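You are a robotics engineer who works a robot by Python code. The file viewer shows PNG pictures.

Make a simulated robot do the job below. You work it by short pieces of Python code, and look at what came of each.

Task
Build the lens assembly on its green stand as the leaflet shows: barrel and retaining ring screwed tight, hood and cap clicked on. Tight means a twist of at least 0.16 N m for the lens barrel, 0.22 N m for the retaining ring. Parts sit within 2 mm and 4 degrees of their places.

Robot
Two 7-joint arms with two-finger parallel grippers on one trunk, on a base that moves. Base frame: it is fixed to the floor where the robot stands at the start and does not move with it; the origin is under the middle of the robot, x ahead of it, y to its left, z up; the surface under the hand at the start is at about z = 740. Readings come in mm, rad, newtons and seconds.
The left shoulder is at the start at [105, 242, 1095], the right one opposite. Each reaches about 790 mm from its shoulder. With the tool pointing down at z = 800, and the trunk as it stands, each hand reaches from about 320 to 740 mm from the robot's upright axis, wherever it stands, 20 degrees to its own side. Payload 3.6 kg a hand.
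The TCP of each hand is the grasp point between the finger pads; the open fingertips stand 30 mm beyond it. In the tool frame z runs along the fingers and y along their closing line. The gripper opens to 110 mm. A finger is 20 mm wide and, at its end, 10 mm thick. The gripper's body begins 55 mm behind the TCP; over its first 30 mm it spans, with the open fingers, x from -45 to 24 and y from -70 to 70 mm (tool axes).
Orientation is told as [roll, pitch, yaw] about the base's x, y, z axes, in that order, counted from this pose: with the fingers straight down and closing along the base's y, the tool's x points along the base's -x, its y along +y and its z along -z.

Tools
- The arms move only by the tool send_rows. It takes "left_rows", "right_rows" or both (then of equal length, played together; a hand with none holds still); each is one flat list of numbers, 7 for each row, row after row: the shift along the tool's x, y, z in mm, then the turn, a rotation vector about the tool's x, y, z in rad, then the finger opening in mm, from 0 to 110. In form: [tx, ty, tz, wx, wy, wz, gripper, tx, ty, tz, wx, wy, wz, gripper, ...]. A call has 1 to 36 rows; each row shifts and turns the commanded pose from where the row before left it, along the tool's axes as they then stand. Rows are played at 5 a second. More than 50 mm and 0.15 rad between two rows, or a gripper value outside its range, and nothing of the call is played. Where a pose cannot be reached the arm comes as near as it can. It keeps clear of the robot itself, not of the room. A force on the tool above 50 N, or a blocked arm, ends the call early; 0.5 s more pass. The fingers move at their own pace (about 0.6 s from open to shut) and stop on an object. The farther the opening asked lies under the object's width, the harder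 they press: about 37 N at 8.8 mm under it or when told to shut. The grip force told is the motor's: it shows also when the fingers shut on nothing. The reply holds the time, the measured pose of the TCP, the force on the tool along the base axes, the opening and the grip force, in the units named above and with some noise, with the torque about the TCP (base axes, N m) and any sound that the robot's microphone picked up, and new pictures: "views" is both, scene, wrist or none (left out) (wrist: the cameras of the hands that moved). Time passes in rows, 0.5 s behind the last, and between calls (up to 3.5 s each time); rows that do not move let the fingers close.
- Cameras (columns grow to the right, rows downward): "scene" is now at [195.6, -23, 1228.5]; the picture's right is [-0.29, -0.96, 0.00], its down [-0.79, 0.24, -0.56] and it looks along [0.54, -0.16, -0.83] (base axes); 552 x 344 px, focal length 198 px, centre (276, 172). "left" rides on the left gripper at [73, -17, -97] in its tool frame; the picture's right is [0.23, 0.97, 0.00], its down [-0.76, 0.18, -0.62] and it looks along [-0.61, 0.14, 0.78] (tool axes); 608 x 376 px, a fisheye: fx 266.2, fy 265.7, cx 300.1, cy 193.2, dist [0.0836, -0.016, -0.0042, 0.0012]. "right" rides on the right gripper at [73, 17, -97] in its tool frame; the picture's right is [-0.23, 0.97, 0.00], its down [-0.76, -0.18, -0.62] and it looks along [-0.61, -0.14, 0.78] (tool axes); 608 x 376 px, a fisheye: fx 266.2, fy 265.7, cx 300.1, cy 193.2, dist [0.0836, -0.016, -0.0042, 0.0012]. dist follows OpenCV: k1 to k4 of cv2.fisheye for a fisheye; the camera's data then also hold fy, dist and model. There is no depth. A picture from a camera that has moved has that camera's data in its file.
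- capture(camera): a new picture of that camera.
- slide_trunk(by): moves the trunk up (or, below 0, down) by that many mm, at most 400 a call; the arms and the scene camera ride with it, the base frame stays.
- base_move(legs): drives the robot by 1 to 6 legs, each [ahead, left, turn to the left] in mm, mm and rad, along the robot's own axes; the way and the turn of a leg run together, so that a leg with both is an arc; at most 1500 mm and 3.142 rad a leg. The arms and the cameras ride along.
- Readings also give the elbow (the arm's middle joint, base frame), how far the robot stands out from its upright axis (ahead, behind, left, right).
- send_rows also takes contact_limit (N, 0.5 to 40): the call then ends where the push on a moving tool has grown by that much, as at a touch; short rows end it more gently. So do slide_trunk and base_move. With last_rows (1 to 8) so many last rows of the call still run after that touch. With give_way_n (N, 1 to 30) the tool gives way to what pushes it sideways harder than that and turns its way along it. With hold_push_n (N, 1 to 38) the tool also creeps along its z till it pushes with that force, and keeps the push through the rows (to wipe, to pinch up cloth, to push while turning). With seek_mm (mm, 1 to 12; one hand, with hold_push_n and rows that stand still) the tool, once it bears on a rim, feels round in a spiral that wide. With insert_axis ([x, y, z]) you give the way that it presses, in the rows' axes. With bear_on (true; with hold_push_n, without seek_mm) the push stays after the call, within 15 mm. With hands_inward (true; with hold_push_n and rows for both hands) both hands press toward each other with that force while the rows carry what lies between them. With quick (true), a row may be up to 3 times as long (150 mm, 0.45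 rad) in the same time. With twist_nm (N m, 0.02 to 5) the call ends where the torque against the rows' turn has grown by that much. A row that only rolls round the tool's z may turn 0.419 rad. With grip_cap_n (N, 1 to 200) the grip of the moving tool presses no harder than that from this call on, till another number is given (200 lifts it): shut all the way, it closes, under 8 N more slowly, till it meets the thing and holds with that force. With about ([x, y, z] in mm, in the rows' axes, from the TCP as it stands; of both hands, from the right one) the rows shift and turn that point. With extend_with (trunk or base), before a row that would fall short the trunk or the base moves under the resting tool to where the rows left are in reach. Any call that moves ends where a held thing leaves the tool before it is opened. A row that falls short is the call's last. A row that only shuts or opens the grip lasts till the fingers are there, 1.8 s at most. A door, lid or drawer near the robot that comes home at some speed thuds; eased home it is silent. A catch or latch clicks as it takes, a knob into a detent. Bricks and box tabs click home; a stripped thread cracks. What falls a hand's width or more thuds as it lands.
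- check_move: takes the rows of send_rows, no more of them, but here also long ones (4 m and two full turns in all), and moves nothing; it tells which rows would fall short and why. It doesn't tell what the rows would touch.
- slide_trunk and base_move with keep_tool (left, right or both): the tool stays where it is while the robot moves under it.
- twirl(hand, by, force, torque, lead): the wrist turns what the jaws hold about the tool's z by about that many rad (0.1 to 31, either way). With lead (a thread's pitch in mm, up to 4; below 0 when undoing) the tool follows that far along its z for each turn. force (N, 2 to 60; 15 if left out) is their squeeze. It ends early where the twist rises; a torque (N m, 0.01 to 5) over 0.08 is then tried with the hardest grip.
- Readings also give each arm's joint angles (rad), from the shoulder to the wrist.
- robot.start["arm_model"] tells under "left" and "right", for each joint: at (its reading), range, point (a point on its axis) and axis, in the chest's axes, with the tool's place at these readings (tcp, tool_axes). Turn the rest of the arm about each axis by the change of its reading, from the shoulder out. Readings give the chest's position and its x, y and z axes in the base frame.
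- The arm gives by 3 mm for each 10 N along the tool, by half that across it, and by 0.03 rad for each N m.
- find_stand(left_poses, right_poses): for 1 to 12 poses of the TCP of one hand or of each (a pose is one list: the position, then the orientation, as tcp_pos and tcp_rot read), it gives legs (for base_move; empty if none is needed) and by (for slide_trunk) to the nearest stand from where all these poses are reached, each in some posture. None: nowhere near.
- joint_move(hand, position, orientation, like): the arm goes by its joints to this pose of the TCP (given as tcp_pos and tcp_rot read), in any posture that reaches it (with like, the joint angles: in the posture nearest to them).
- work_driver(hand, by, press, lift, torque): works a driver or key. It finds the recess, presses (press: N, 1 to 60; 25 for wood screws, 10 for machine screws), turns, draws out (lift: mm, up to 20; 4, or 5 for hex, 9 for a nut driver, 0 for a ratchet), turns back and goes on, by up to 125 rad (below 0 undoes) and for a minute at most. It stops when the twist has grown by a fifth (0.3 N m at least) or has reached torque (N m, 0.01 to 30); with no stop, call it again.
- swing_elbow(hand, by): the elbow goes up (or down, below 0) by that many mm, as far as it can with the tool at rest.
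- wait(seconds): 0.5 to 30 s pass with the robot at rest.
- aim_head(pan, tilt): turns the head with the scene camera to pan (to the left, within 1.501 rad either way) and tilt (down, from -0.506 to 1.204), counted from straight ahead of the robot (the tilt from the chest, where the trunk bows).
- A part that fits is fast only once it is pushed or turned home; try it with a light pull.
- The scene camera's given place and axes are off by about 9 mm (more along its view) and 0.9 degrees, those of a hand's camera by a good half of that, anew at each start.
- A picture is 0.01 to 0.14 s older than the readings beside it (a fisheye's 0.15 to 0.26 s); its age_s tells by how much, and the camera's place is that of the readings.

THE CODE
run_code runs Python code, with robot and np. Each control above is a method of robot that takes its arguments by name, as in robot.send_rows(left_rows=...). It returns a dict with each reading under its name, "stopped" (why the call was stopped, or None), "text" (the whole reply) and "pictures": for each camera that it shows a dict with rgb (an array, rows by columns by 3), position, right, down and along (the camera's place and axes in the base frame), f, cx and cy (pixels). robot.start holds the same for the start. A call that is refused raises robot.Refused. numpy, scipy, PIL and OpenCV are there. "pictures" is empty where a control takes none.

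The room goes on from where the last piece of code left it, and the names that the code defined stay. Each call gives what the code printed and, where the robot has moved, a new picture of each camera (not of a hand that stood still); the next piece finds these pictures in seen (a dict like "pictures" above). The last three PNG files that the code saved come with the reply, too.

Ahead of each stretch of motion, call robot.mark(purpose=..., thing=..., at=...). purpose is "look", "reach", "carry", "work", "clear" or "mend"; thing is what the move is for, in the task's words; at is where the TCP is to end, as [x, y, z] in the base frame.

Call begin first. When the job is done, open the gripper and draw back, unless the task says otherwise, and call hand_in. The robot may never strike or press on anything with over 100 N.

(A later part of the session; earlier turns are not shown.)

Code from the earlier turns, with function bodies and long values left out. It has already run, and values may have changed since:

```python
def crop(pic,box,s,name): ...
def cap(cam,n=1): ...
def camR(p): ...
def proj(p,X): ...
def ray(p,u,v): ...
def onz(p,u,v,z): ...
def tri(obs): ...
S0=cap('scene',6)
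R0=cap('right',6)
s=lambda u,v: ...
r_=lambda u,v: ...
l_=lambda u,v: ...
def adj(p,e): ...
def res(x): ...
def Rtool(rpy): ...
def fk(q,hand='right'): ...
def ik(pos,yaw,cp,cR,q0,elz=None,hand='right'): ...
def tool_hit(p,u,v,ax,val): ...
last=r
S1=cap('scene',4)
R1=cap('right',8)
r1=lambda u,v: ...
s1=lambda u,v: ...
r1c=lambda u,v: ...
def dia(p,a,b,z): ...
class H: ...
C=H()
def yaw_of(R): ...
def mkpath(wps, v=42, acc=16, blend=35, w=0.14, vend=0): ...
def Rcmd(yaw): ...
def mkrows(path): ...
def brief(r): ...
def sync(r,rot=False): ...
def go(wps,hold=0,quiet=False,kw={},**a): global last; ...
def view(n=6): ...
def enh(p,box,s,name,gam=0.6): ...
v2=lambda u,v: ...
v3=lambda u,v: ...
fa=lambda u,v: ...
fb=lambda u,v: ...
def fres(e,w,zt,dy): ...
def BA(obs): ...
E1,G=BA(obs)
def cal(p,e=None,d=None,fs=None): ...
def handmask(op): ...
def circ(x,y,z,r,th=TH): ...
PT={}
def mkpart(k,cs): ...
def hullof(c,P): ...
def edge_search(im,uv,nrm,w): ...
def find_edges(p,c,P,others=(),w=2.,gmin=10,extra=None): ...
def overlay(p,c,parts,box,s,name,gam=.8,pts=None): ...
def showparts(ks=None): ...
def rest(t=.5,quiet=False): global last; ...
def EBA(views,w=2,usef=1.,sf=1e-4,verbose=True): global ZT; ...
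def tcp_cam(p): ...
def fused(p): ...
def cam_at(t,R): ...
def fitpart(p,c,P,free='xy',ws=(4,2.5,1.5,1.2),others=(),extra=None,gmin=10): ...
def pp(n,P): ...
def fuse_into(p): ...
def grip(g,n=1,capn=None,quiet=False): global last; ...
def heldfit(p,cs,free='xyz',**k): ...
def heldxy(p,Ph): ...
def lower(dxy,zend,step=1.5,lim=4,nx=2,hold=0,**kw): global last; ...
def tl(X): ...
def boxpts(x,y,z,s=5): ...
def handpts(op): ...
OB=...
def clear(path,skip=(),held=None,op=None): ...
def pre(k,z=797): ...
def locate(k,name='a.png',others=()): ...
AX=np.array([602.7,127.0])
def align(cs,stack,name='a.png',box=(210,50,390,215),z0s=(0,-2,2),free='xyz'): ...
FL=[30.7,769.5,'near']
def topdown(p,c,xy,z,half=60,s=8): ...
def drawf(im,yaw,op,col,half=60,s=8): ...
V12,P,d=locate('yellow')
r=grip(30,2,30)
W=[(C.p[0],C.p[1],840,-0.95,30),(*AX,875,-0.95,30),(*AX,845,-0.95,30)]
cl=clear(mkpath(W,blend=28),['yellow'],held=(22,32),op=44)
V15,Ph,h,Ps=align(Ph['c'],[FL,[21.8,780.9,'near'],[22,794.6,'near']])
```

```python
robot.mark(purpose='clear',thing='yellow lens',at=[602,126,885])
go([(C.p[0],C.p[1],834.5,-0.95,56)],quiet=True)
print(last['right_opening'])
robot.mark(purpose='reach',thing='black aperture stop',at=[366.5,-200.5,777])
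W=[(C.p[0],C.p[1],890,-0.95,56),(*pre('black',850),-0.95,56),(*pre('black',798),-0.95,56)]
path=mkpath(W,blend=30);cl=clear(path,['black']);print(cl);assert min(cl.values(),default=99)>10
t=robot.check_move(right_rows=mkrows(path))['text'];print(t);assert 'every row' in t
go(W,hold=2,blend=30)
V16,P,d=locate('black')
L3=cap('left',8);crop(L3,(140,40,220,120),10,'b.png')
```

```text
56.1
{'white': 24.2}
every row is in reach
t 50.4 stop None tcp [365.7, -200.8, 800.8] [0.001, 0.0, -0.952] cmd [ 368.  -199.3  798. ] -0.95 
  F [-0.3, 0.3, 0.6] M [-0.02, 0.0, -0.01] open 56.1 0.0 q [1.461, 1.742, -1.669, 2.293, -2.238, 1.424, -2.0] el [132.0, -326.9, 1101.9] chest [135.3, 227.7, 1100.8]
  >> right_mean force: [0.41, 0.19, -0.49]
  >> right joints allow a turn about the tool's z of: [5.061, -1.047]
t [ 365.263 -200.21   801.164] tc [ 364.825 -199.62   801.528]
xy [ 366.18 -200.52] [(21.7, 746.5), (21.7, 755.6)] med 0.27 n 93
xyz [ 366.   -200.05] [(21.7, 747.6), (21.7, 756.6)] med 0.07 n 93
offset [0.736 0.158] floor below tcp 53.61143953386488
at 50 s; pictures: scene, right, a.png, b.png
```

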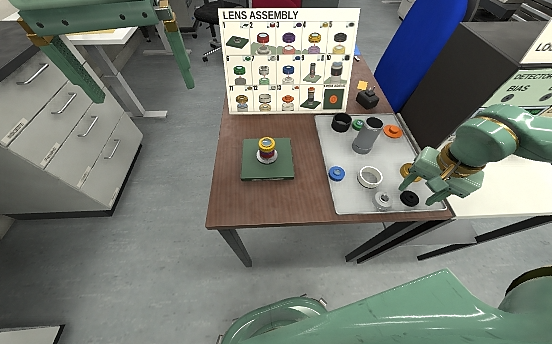

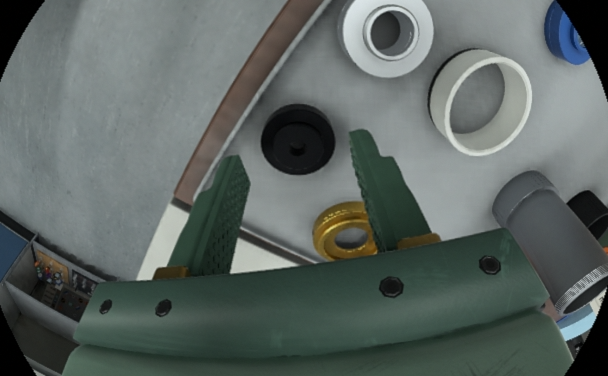

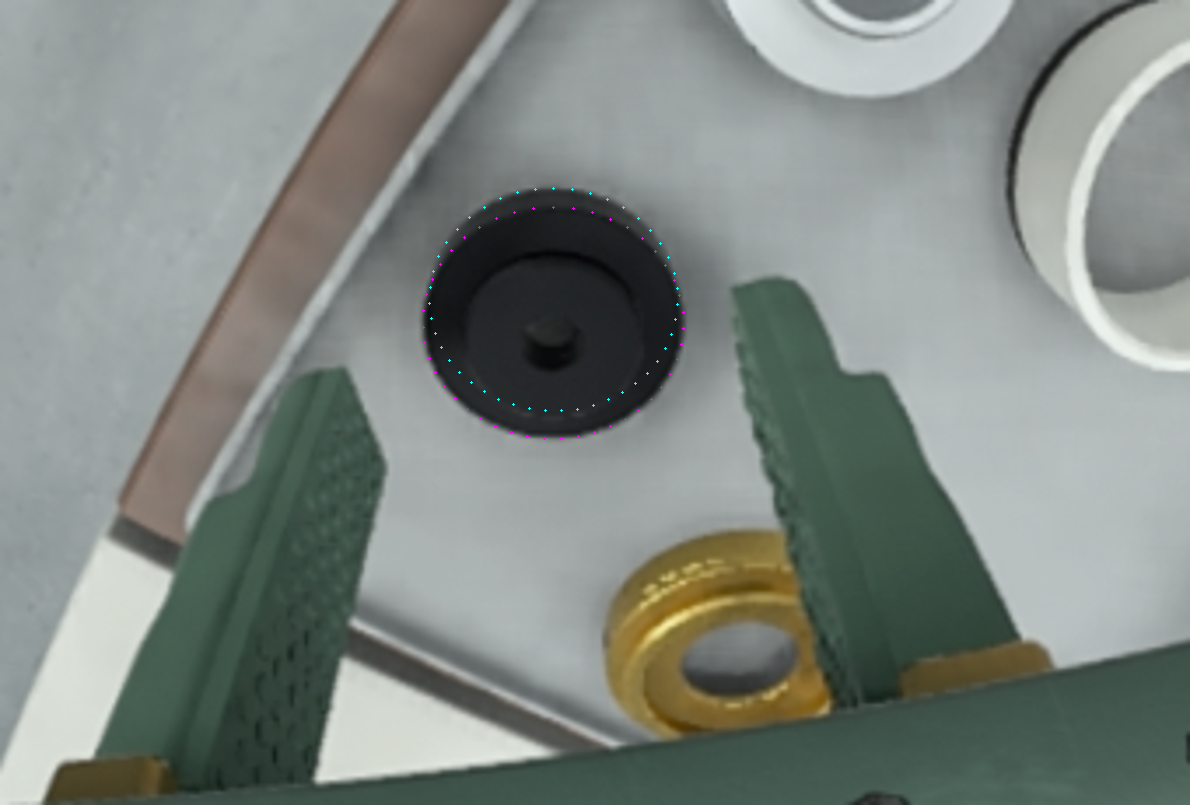

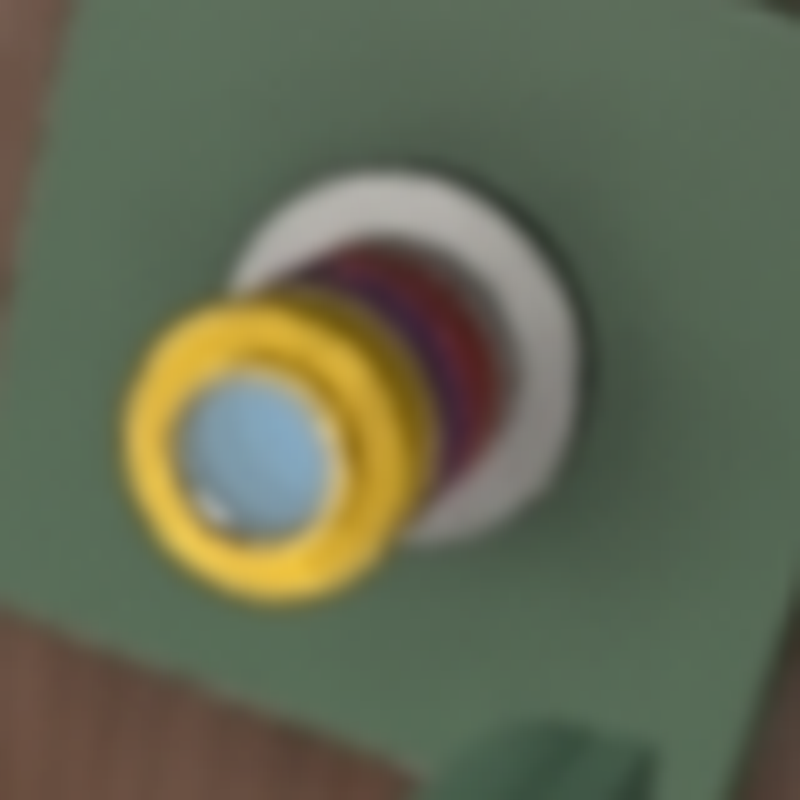

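```python
C.g=52
r=lower(d,773.9,step=4.1,lim=3)
assert not r['stopped']
r=grip(30,2,30);assert 39<r['right_opening']<46
robot.mark(purpose='carry',thing='black aperture stop',at=[602,127,849])
W=[(C.p[0],C.p[1],845,-0.95,30),(*AX,888,-1.25,30),(*AX,858,-1.25,30)]
cl=clear(mkpath(W,blend=28),['black'],held=(22,32),op=44);print(cl);assert min(cl.values(),default=99)>10
go(W,hold=2,blend=28);del OB['black']
V17,Ph,h,Ps=align([[21.8,-30,'s'],[21.8,-20.8,'s']],[FL,[21.8,780.9,'near'],[21.8,805.3,'near']])
```

```text
t 52.1 stop None tcp [366.5, -200.7, 775.8] [0.002, 0.0, -0.954] cmd [ 368.7 -199.2  773.9] -0.95 
  F [0.6, 0.4, 0.3] M [-0.04, 0.0, 0.01] open 52.0 0.1 q [1.419, 1.7, -1.714, 2.253, -2.262, 1.339, -1.948] el [139.1, -328.7, 1096.5] chest [135.3, 227.6, 1100.8]
  >> right joints allow a turn about the tool's z of: [5.061, -1.047]
t 53.4 stop None tcp [366.0, -200.5, 775.7] [0.0, 0.002, -0.954] cmd [ 368.7 -199.2  773.9] -0.95 
  F [-0.5, -0.8, -0.4] M [0.0, 0.0, 0.02] open 42.8 29.3 q [1.417, 1.7, -1.712, 2.253, -2.262, 1.339, -1.948] el [139.1, -328.7, 1096.5] chest [135.3, 227.6, 1100.8]
  >> right_mean force: [-0.37, -0.08, 0.2]
  >> right joints allow a turn about the tool's z of: [5.061, -1.047]
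{'white': 24.0, 'gold': 38.1, 'hood': 38.4}
t 56.9 stop None tcp [601.8, 125.6, 859.9] [-0.003, 0.002, -1.251] cmd [602.7 127.  858. ] -1.25 
  F [0.7, -0.2, 0.1] M [0.0, 0.03, 0.01] open 42.8 29.3 q [1.658, 0.431, -1.499, 1.543, -2.321, 1.918, -1.407] el [447.6, -118.6, 1053.7] chest [135.6, 227.8, 1100.7]
  >> right_mean force: [0.27, 0.47, -0.48]
  >> right joints allow a turn about the tool's z of: [4.712, -1.745]
held [0.31 0.15] [(21.8, -28.7), (21.8, -19.5)] med 0.1 n 59
t [601.091 125.787 859.997] tc [600.381 125.974 860.093] held at [601.202 125.59  831.332]
  below [601.47 126.35] [(30.7, 769.5)] med 0.09 n 32
   delta [0.269 0.757]
  below [601.12 126.27] [(21.8, 780.9)] med 0.23 n 31
   delta [-0.083  0.68 ]
  below [601.72 125.53] [(21.8, 805.3)] med 0.16 n 32
   delta [ 0.518 -0.063]
at 57 s; pictures: scene, right, a.png
```

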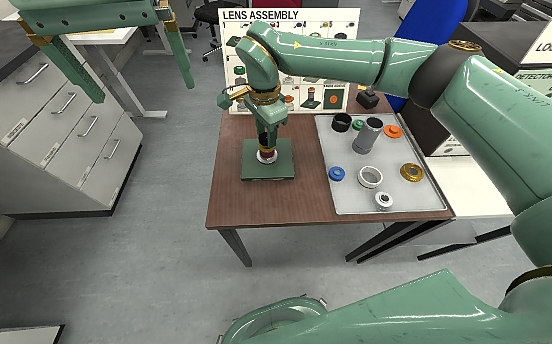

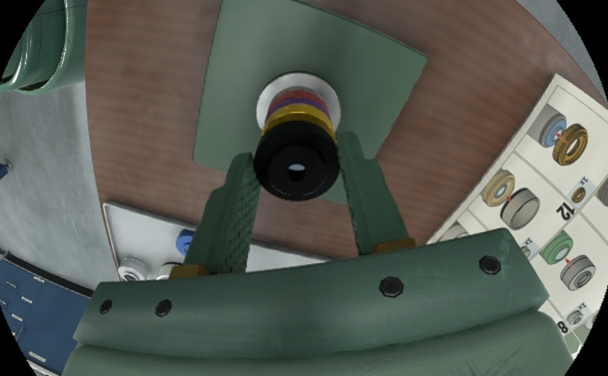

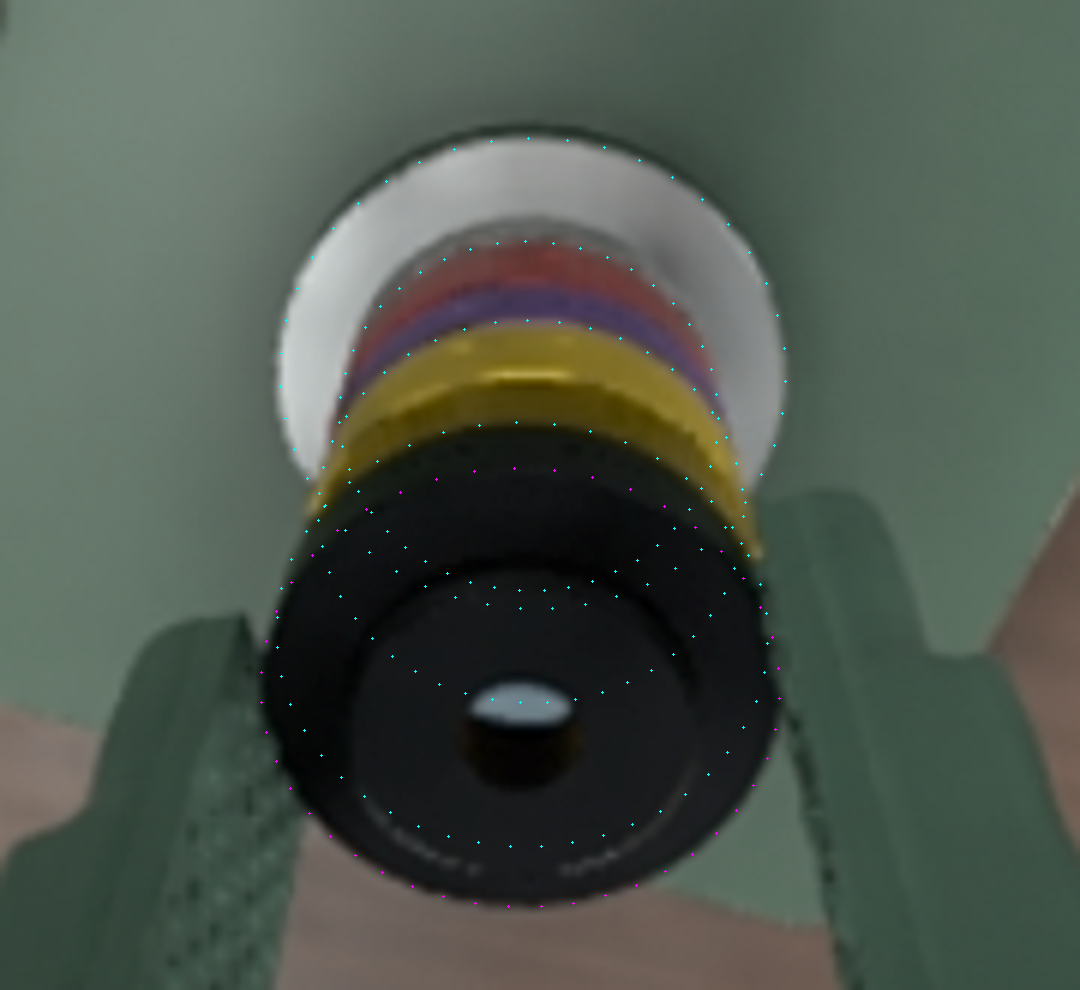

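```python
lower([0.2,0.3],842.5,step=1.5,lim=5,hold=2)
if last['stopped']: rest()
V18,Ph,h,Ps=align(Ph['c'],[FL,[21.8,780.9,'near'],[21.8,805.3,'near']])
```

```text
t 59.8 stop stopped in row 12 (right hand): the force on the tool changed by as much as was asked; the commanded pose now lies on the row's line, as far along as the tool got tcp [602.7, 126.0, 848.7] [-0.002, 0.002, -1.251] cmd [602.9 127.3 848.7] -1.25 
  F [-0.2, 0.1, -0.6] M [0.01, 0.03, 0.01] open 42.8 29.3 q [1.639, 0.428, -1.506, 1.534, -2.33, 1.894, -1.396] el [446.5, -116.0, 1047.1] chest [135.4, 227.8, 1100.7]
  >> right joints allow a turn about the tool's z of: [4.712, -1.745]
  >> stopped in row 12 (right hand): the force on the tool changed by as much as was asked; the commanded pose now lies on the row's line, as far along as the tool got
t 60.3 stop None tcp [602.5, 126.3, 848.4] [-0.001, 0.0, -1.252] cmd [602.9 127.3 848.7] -1.25 
  F [-0.3, -0.3, 1.3] M [0.01, -0.05, 0.01] open 42.8 29.7 q [1.637, 0.428, -1.508, 1.538, -2.332, 1.892, -1.395] el [446.5, -116.0, 1047.1] chest [135.5, 227.8, 1100.7]
  >> right_mean force: [0.54, -0.25, 0.83]
held [0.38 0.17] [(21.8, -28.8), (21.8, -19.6)] med 0.11 n 62
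t [601.432 126.369 848.314] tc [600.365 126.438 848.228] held at [601.7  126.06 819.54]
  below [601.2  126.53] [(30.7, 769.5)] med 0.06 n 32
   delta [-0.503  0.468]
  below [601.08 126.32] [(21.8, 780.9)] med 0.22 n 33
   delta [-0.621  0.26 ]
  below [601.75 125.83] [(21.8, 805.3)] med 0.07 n 27
   delta [ 0.051 -0.23 ]
at 60 s; pictures: scene, right, a.png
```

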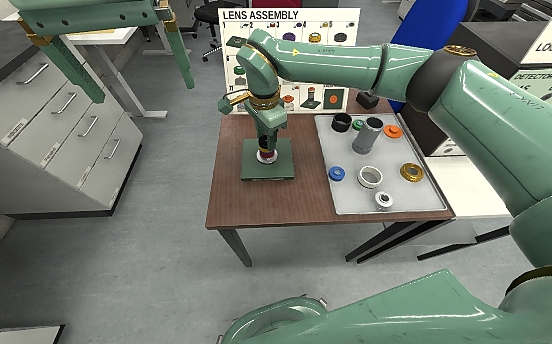

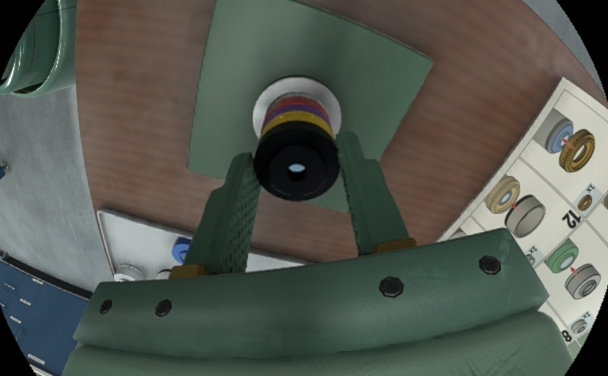

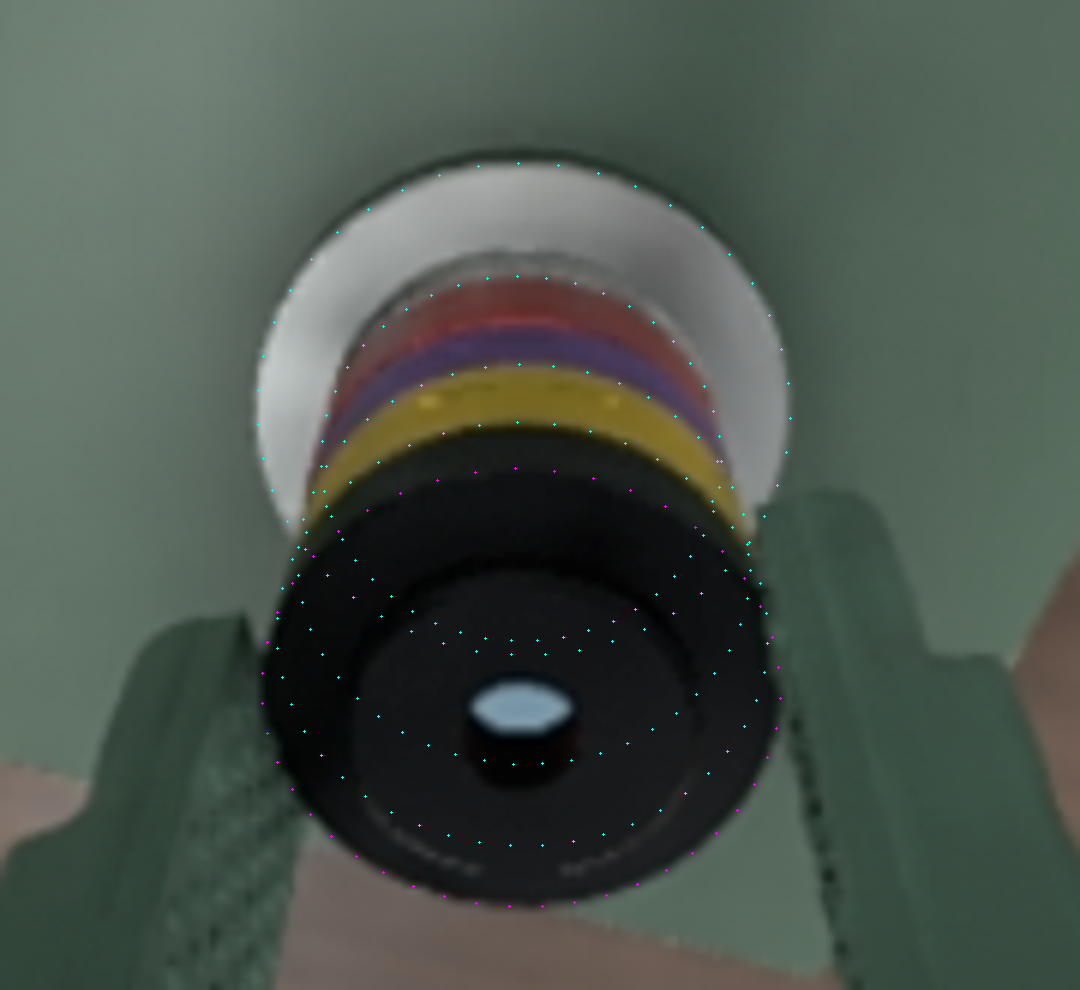

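```python
S0a=adj(S0,E1[0]+S0['d']);S1a=adj(S1,E1[0]+S1['d'])
LT=tri([(S0a,135+1035/7,65/7),(S1a,200+1128/7,56/7)]);print('leaflet top right',LT)
LB,LBl=G['leaf_r'],G['leaf_l']
eu=(LBl-LB)/np.linalg.norm(LBl-LB);ev=(LT[0]-LB);Lh=np.linalg.norm(ev);ev/=Lh;ev-=eu*(ev@eu);en=np.cross(eu,ev);print(eu,ev,en,Lh)
def leafd(X):
    a=(X-LB)@eu;b=(X-LB)@ev;c=(X-LB)@en
    return np.sqrt(np.maximum(0,np.maximum(-a,a-420))**2+np.maximum(0,np.maximum(-b,b-Lh))**2+c**2).min()
X=np.r_[PT['green']['xy'],776]+handpts(56)@Rtool([0,0,-1.25]).T;print('green: leaflet',leafd(X))
for y in (-1.25,-1.8,-0.3):
    X=np.r_[PT['ring']['xy'],795]+handpts(76)@Rtool([0,0,y]).T;print('ring: leaflet',y,leafd(X))
crop(S1,(392,0,552,170),7,'a.png');crop(S0,(320,0,552,170),6,'b.png')
```

```text
leaflet top right (array([ 873.646, -241.867, 1004.43 ]), [array([-0. ,  0.2]), array([ 0. , -0.1])])
[0.255 0.967 0.   ] [ 0.484 -0.128  0.866] [ 0.837 -0.22  -0.5  ] 299.1099638332793
green: leaflet 38.90196107906859
ring: leaflet -1.25 31.06077077192747
ring: leaflet -1.8 28.667567391283548
ring: leaflet -0.3 62.162682321707756
at 60 s; pictures: a.png, b.png
```

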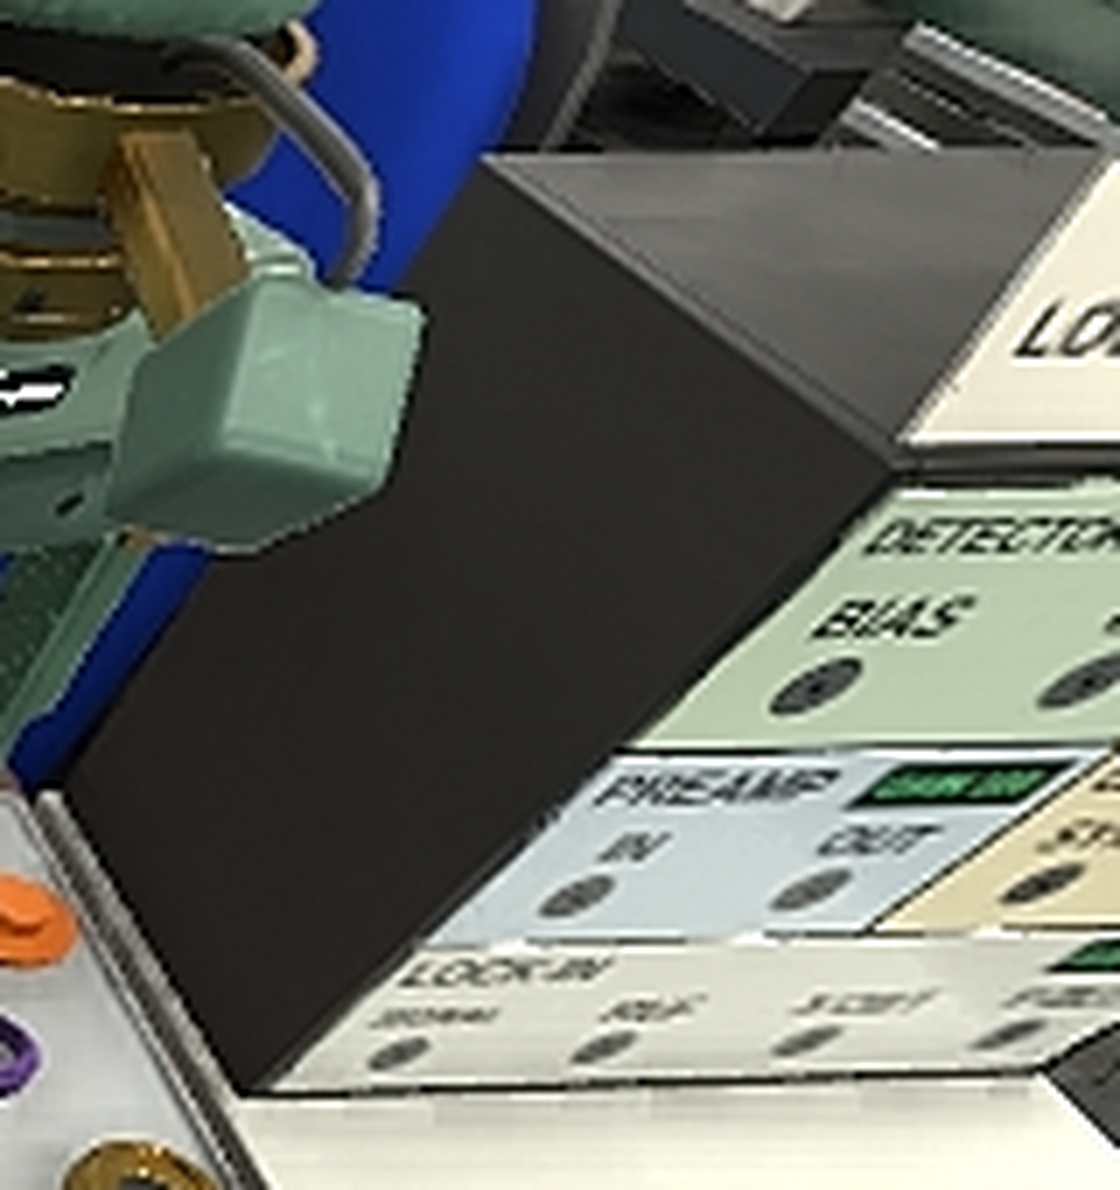

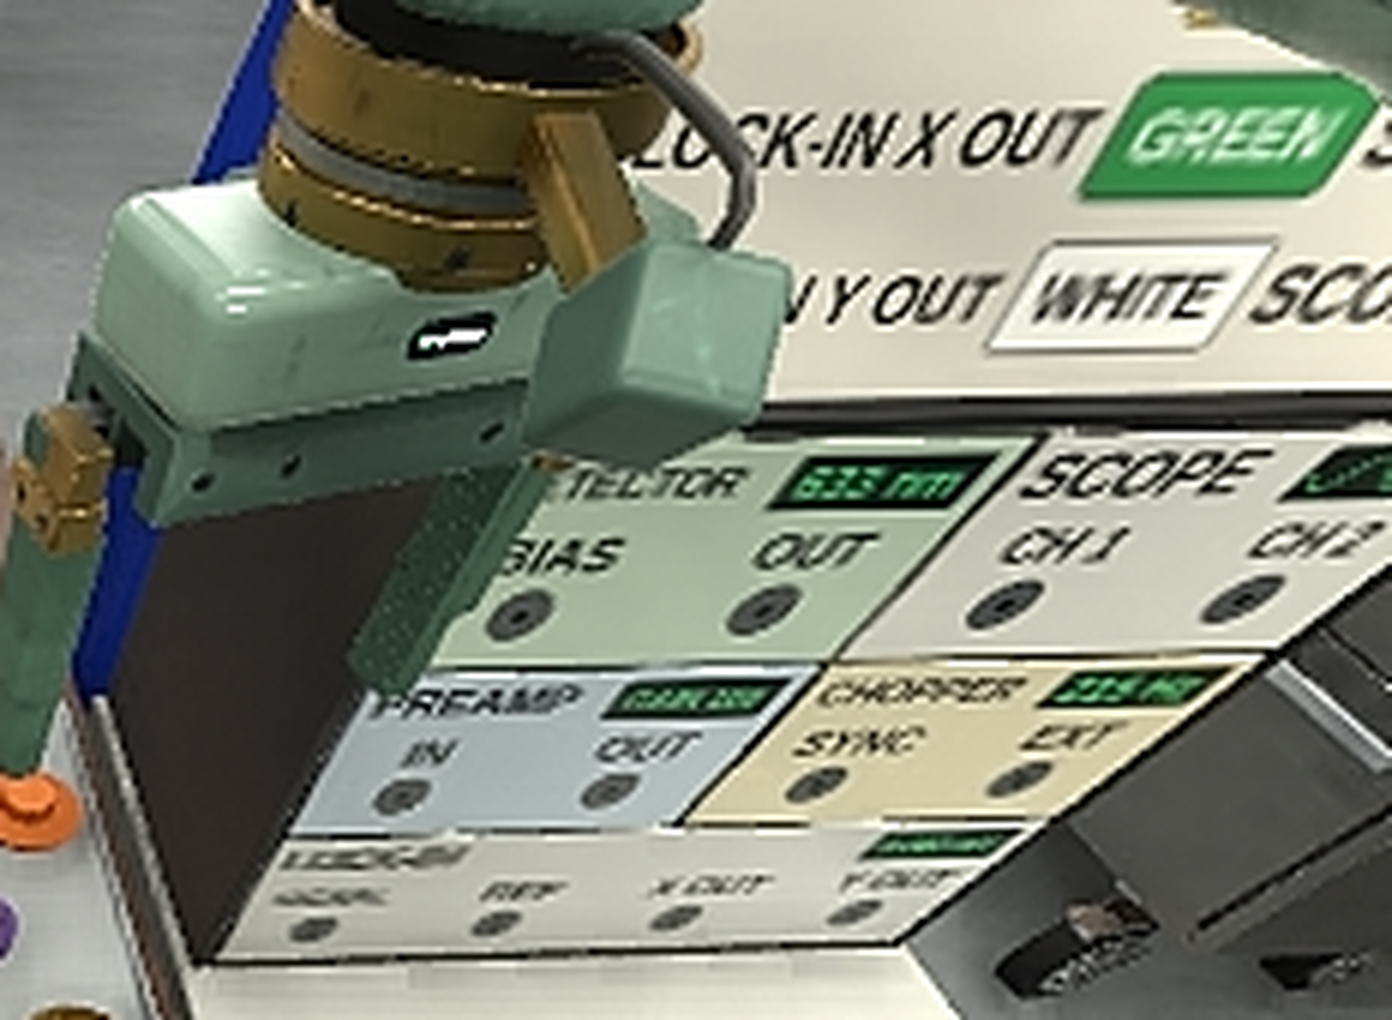

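```python
BX=tri([(S1a,392+238/7,1098/7),(S0a,320+197/6,965/6),(cal(R0),552/2.4,299/2.4)]);print('panel corner',BX)
dd=ray(S1a,392+888/7,468/7);k=np.linalg.norm(BX[0][:2]-S1a['position'][:2])/np.linalg.norm(dd[:2]);BT=S1a['position']+k*dd;print('top',BT,'back',onz(S1a,392+484/7,156/7,BT[2]))
C.p[2]=846.9
robot.mark(purpose='clear',thing='black aperture stop',at=[602,126,895])
grip(54,1,quiet=True)
robot.mark(purpose='reach',thing='green lens',at=[651,-211.5,777])
W=[(C.p[0],C.p[1],898,-1.25,54),(*pre('green',885),-1.25,54),(*pre('green',797),-1.25,54)]
path=mkpath(W,blend=30);cl=clear(path,['green']);print(cl);assert min(cl.values(),default=99)>9
t=robot.check_move(right_rows=mkrows(path))['text'];print(t);assert 'every row' in t
go(W,hold=2,blend=30)
V19,P,d=locate('green',others=[PT['ring']])
```

```text
panel corner (array([ 476.99 , -349.704,  737.86 ]), [array([ 0. , -0.1]), array([-0.3,  0.1]), array([-0.4, -0.1])])
top [ 476.612 -349.861 1019.445] back [ 676.571 -404.491 1019.445]
{'barrel': 15.1, 'ring': 11.2, 'barrel_foot': 34.5}
every row is in reach
t 64.1 stop None tcp [648.1, -211.6, 798.2] [-0.001, 0.002, -1.252] cmd [ 652.4 -210.3  797. ] -1.25 
  F [-0.8, 0.4, -0.1] M [-0.01, -0.03, -0.02] open 53.5 0.0 q [1.581, 0.888, -1.548, 1.086, -2.117, 1.637, -2.183] el [366.6, -238.2, 1048.8] chest [135.4, 227.6, 1101.0]
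  >> right_mean force: [0.13, 0.24, 0.37]
  >> right joints allow a turn about the tool's z of: [5.411, -0.873]
t [ 648.361 -212.018  797.894] tc [ 648.623 -212.436  797.588]
xy [ 649.77 -212.16] [(21.9, 746.5), (21.9, 759.2)] med 0.33 n 84
xyz [ 649.78 -211.37] [(21.9, 747.8), (21.9, 760.5)] med 0.1 n 84
offset [1.416 0.646] floor below tcp 50.09060434394257
at 64 s; pictures: scene, right, a.png
```

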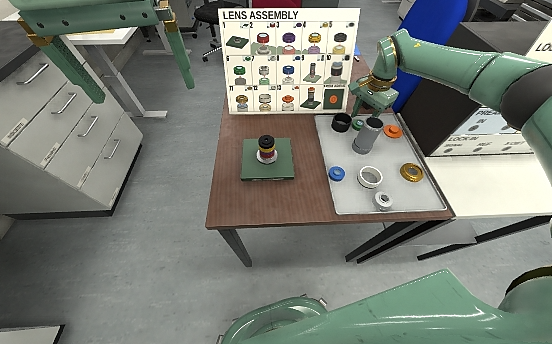

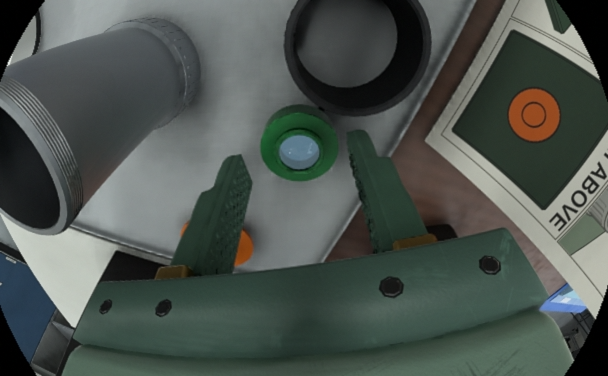

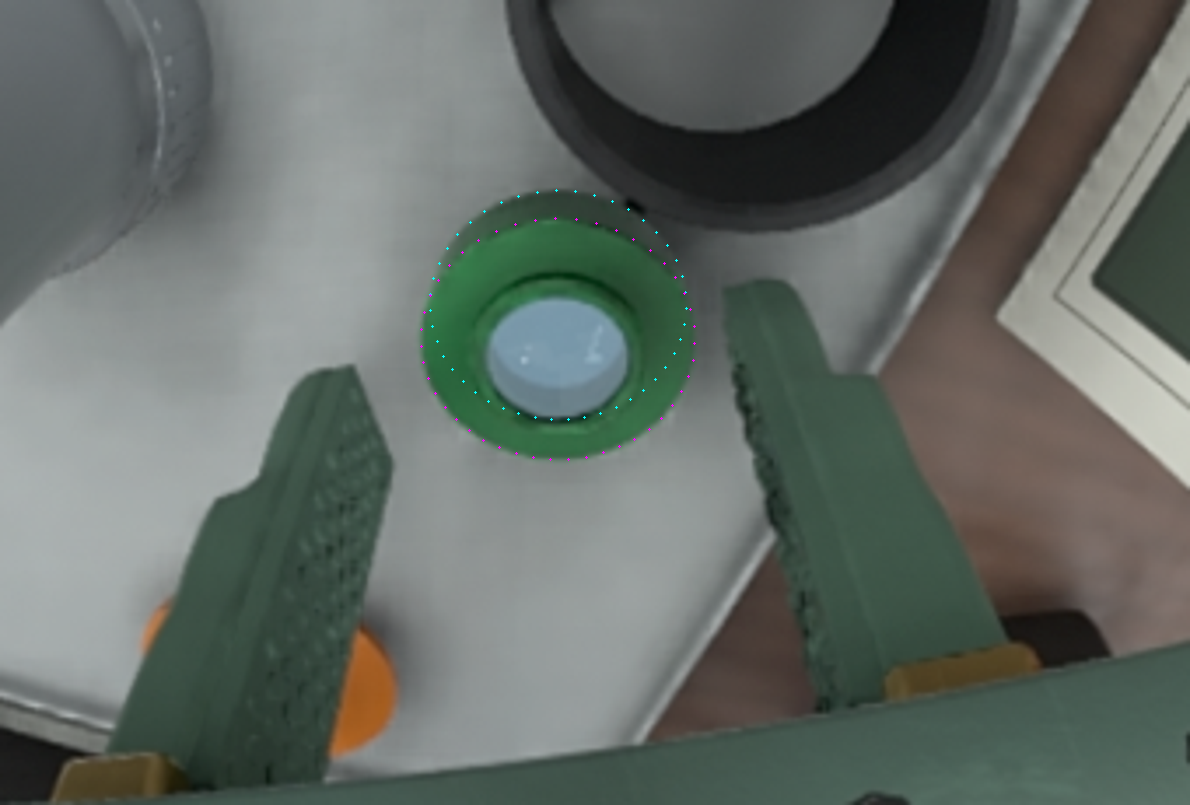

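```python
r=lower(d*0.8,777,step=4,lim=3)
assert not r['stopped']
r=grip(30,2,30);assert 39<r['right_opening']<46
robot.mark(purpose='carry',thing='green lens',at=[602,127,859])
W=[(C.p[0],C.p[1],880,-1.25,30),(*AX,898,-1.25,30),(*AX,868,-1.25,30)]
cl=clear(mkpath(W,blend=28),['green'],held=(22,32),op=44);print(cl);assert min(cl.values(),default=99)>8
go(W,hold=2,blend=28);del OB['green']
V20,Ph,h,Ps=align([[21.9,-30,'s'],[21.9,-17.3,'s']],[FL,[21.8,805.3,'near'],[21.8,819.5,'near']])
```

```text
t 65.5 stop None tcp [651.3, -210.8, 778.2] [-0.001, 0.0, -1.252] cmd [ 653.5 -209.8  777. ] -1.25 
  F [0.0, 0.7, 0.8] M [0.01, 0.03, -0.03] open 53.5 0.0 q [1.543, 0.862, -1.541, 1.038, -2.105, 1.593, -2.183] el [367.8, -232.0, 1039.6] chest [135.4, 227.6, 1101.0]
  >> right joints allow a turn about the tool's z of: [5.411, -0.873]
t 66.9 stop None tcp [650.5, -210.7, 778.0] [-0.003, 0.002, -1.252] cmd [ 653.5 -209.8  777. ] -1.25 
  F [0.4, -0.6, 0.5] M [-0.04, -0.03, -0.05] open 42.2 28.6 q [1.543, 0.862, -1.541, 1.038, -2.105, 1.593, -2.183] el [367.8, -232.0, 1039.6] chest [135.3, 227.7, 1101.0]
  >> right_mean force: [-0.21, -0.12, 0.31]
  >> right joints allow a turn about the tool's z of: [5.411, -0.873]
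{'barrel': 14.9, 'ring': 9.1, 'barrel_foot': 34.0}
t 70.2 stop None tcp [601.0, 125.8, 869.6] [-0.003, 0.002, -1.252] cmd [602.7 127.  868. ] -1.25 
  F [0.6, -0.1, -0.7] M [-0.01, -0.02, -0.02] open 42.3 29.0 q [1.691, 0.435, -1.52, 1.548, -2.29, 1.908, -1.396] el [447.8, -117.9, 1062.9] chest [135.4, 226.9, 1100.8]
  >> right_mean force: [-0.15, 0.28, -0.39]
  >> right joints allow a turn about the tool's z of: [4.712, -1.745]
held [0.01 0.38] [(21.9, -30.5), (21.9, -17.8)] med 0.09 n 61
t [600.559 125.562 869.165] tc [600.118 125.325 868.729] held at [600.845 125.711 838.645]
  below [600.88 126.3 ] [(30.7, 769.5)] med 0.09 n 32
   delta [0.036 0.59 ]
  below [601.26 125.64] [(21.8, 805.3)] med 0.09 n 30
   delta [ 0.41  -0.074]
  below [601.21 125.85] [(21.8, 819.5)] med 0.12 n 34
   delta [0.366 0.143]
at 70 s; pictures: scene, right, a.png
```

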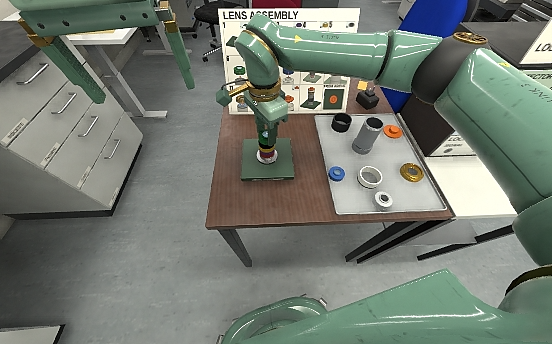

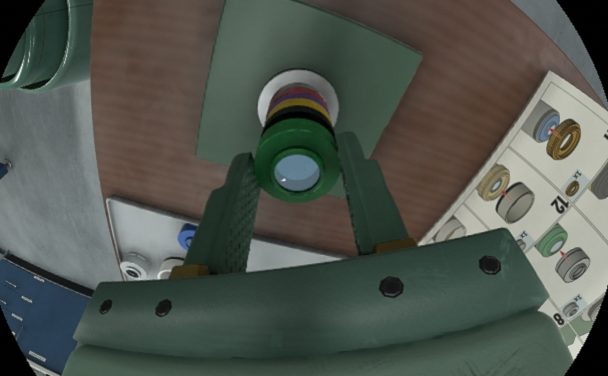

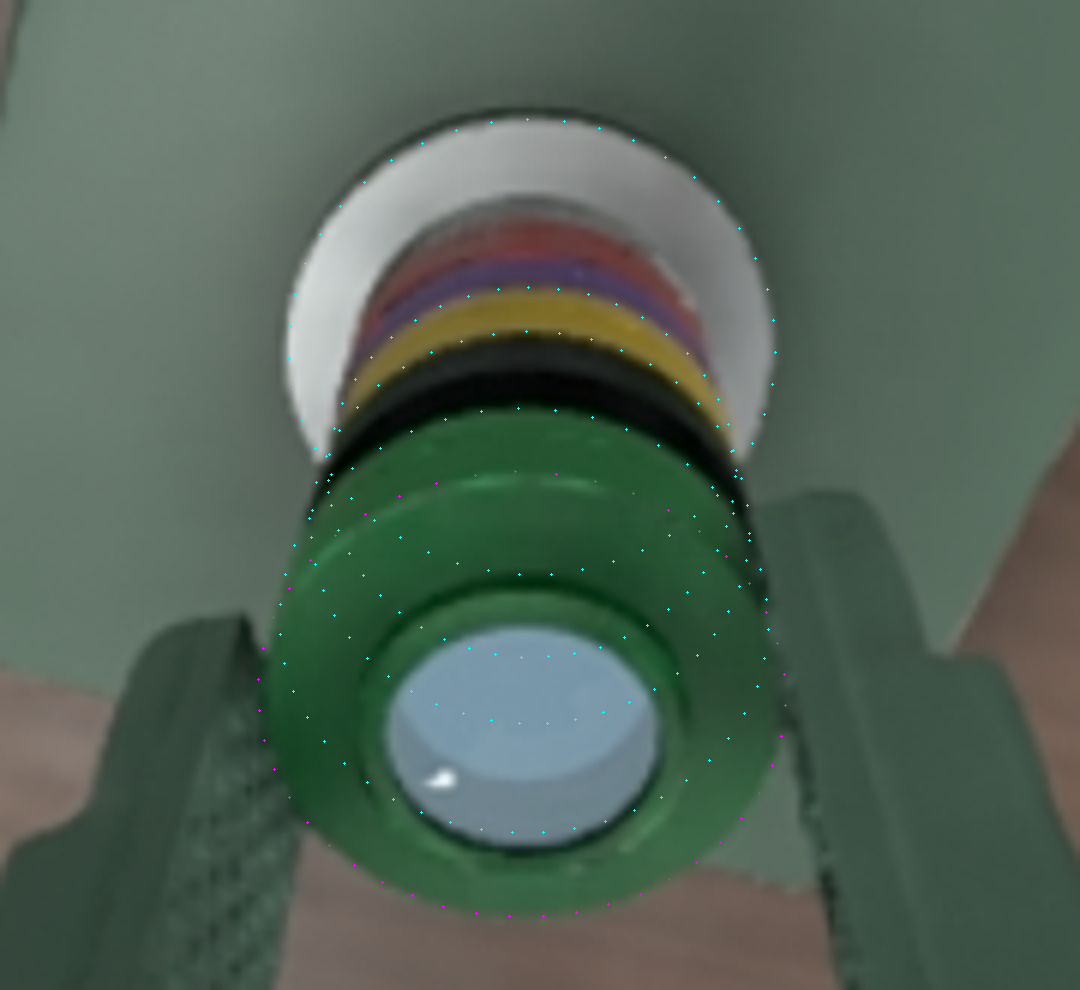

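```python
lower([0.0,0.3],854,step=1.5,lim=5,hold=2)
if last['stopped']: rest()
V21,Ph,h,Ps=align(Ph['c'],[FL,[21.8,805.3,'near'],[21.8,819.5,'near']])
im=topdown(V16,cam_at(V16['t'],V16['R']),PT['white']['xy'],750);drawf(im,-0.6,54,'red');drawf(im,-0.3,54,'blue');im.save('b.png')
im=topdown(R1,cal(R1),PT['white']['xy'],750);drawf(im,-0.6,54,'red');drawf(im,-0.3,54,'blue');im.save('c.png')
```

```text
t 72.5 stop stopped in row 9 (right hand): the force on the tool changed by as much as was asked; the commanded pose now lies on the row's line, as far along as the tool got tcp [600.4, 124.8, 860.8] [-0.001, 0.002, -1.252] cmd [602.7 127.3 860.8] -1.25 
  F [0.4, -0.6, 0.5] M [0.01, -0.03, -0.01] open 42.3 29.0 q [1.667, 0.433, -1.503, 1.545, -2.318, 1.915, -1.403] el [447.3, -120.3, 1056.7] chest [135.7, 227.5, 1100.0]
  >> right joints allow a turn about the tool's z of: [4.712, -1.745]
  >> stopped in row 9 (right hand): the force on the tool changed by as much as was asked; the commanded pose now lies on the row's line, as far along as the tool got
t 73.0 stop None tcp [600.4, 124.7, 860.8] [-0.001, 0.002, -1.252] cmd [602.7 127.3 860.8] -1.25 
  F [0.2, 0.8, 0.7] M [0.02, -0.08, 0.01] open 42.3 29.0 q [1.667, 0.433, -1.503, 1.545, -2.318, 1.915, -1.403] el [447.3, -120.3, 1056.7] chest [135.8, 227.5, 1100.0]
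  >> right_mean force: [0.43, 0.5, 0.72]
held [0.11 0.28] [(21.9, -30.6), (21.9, -17.9)] med 0.09 n 60
t [601.545 125.036 861.417] tc [602.689 125.373 862.034] held at [601.822 125.078 830.812]
  below [601.   125.88] [(30.7, 769.5)] med 0.12 n 32
   delta [-0.826  0.8  ]
  below [601.41 125.38] [(21.8, 805.3)] med 0.1 n 30
   delta [-0.417  0.3  ]
  below [601.87 125.1 ] [(21.8, 819.5)] med 0.11 n 30
   delta [0.046 0.025]
at 73 s; pictures: scene, right, a.png, b.png, c.png
```

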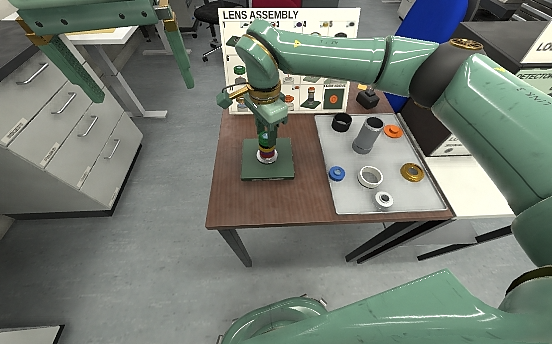

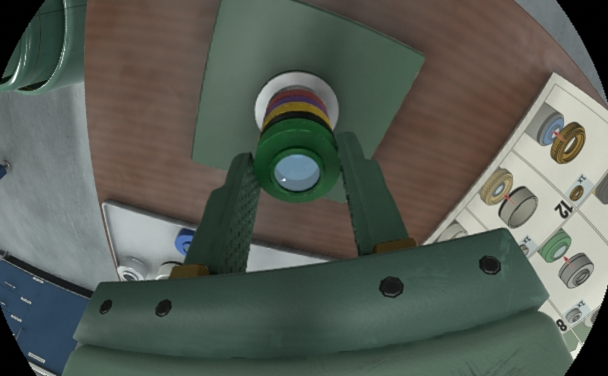

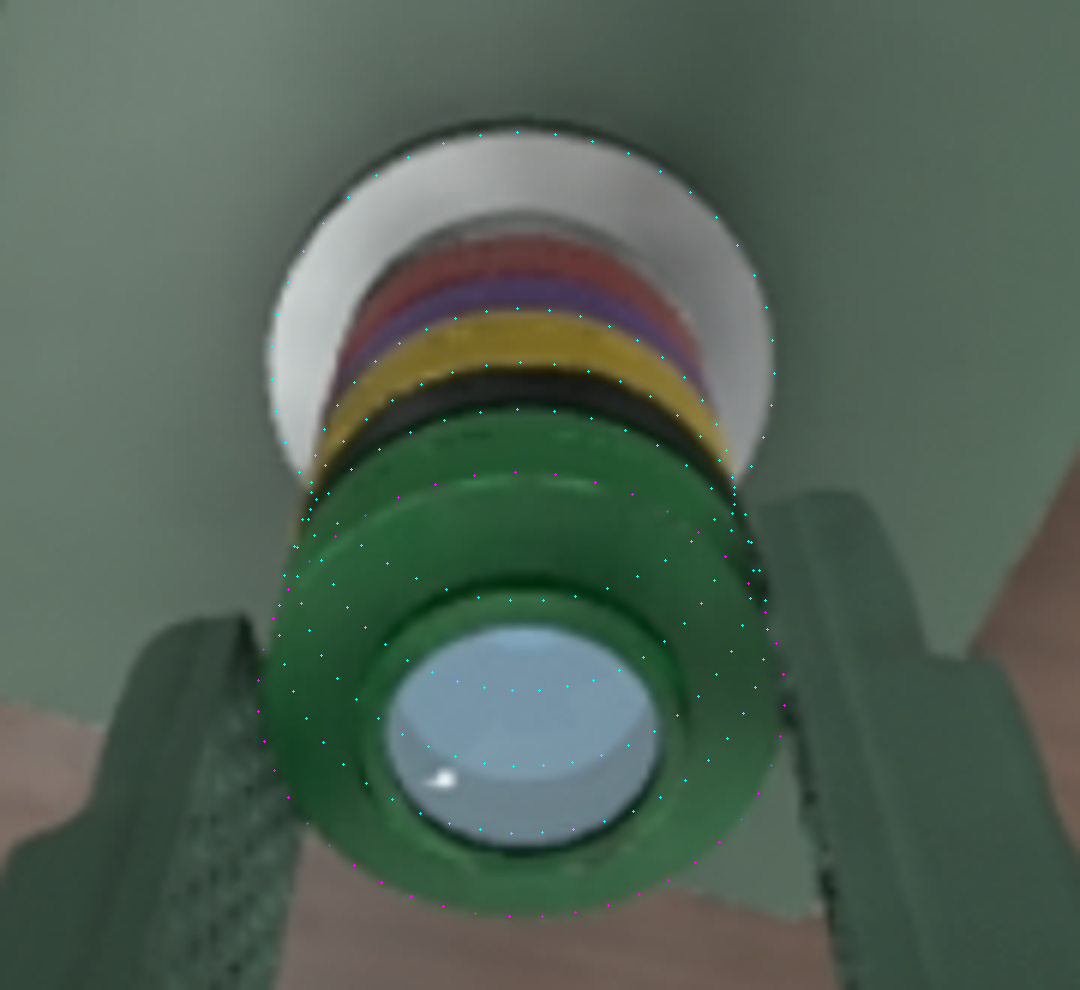

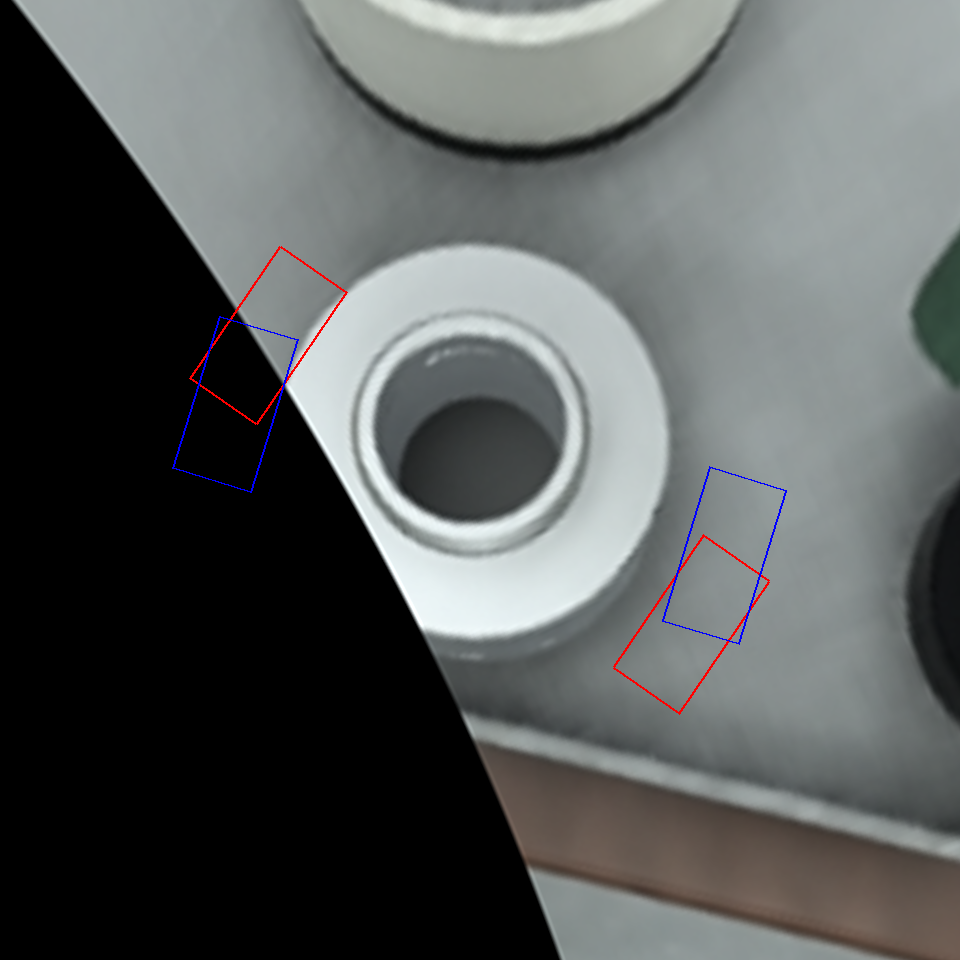

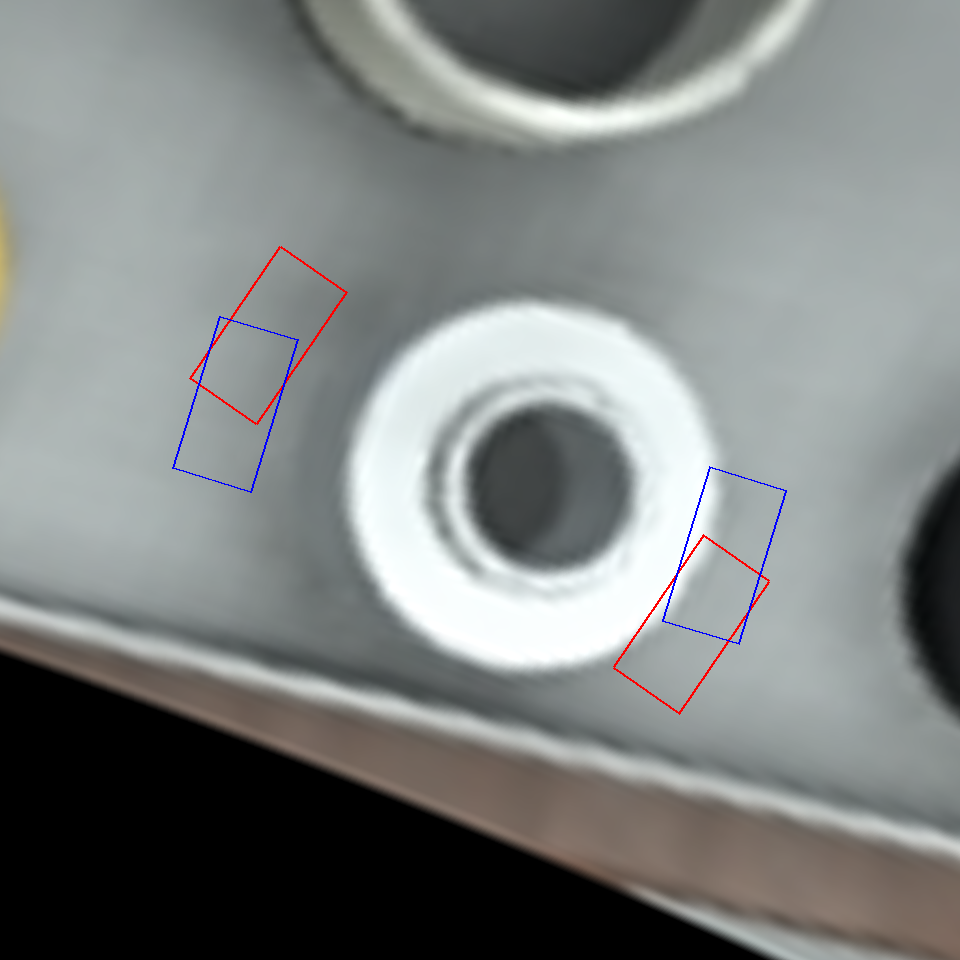

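```python
C.p[2]=859.2
robot.mark(purpose='clear',thing='green lens',at=[602,126,905])
grip(54,1,quiet=True)
robot.mark(purpose='reach',thing='white spacer',at=[381,-124,779])
W=[(C.p[0],C.p[1],912,-1.25,54),(*pre('white',860),-0.65,54),(*pre('white',806),-0.65,54)]
path=mkpath(W,blend=30);cl=clear(path,['white']);print(cl);assert min(cl.values(),default=99)>9
t=robot.check_move(right_rows=mkrows(path))['text'];print(t);assert 'every row' in t
go(W,hold=2,blend=30)
V22,P,d=locate('white')
```

```text
{'hood': 19.4}
every row is in reach
t 76.8 stop None tcp [381.2, -125.6, 808.9] [0.001, 0.001, -0.652] cmd [ 382.2 -123.   806. ] -0.65 
  F [-0.6, 0.3, -0.2] M [-0.05, 0.04, -0.02] open 54.5 0.0 q [1.536, 1.543, -1.702, 2.409, -2.342, 1.559, -2.044] el [187.7, -322.6, 1082.2] chest [135.6, 227.3, 1100.1]
  >> right_mean force: [0.19, 0.22, -0.31]
  >> right joints allow a turn about the tool's z of: [5.061, -0.873]
t [ 381.197 -125.093  808.89 ] tc [ 381.194 -124.585  808.88 ]
xy [ 381.05 -125.1 ] [(21.8, 746.5), (21.8, 766.1)] med 0.3 n 87
xyz [ 380.33 -124.5 ] [(21.8, 748.1), (21.8, 767.6)] med 0.17 n 84
offset [-0.864  0.588] floor below tcp 60.827873642412214
at 77 s; pictures: scene, right, a.png
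```

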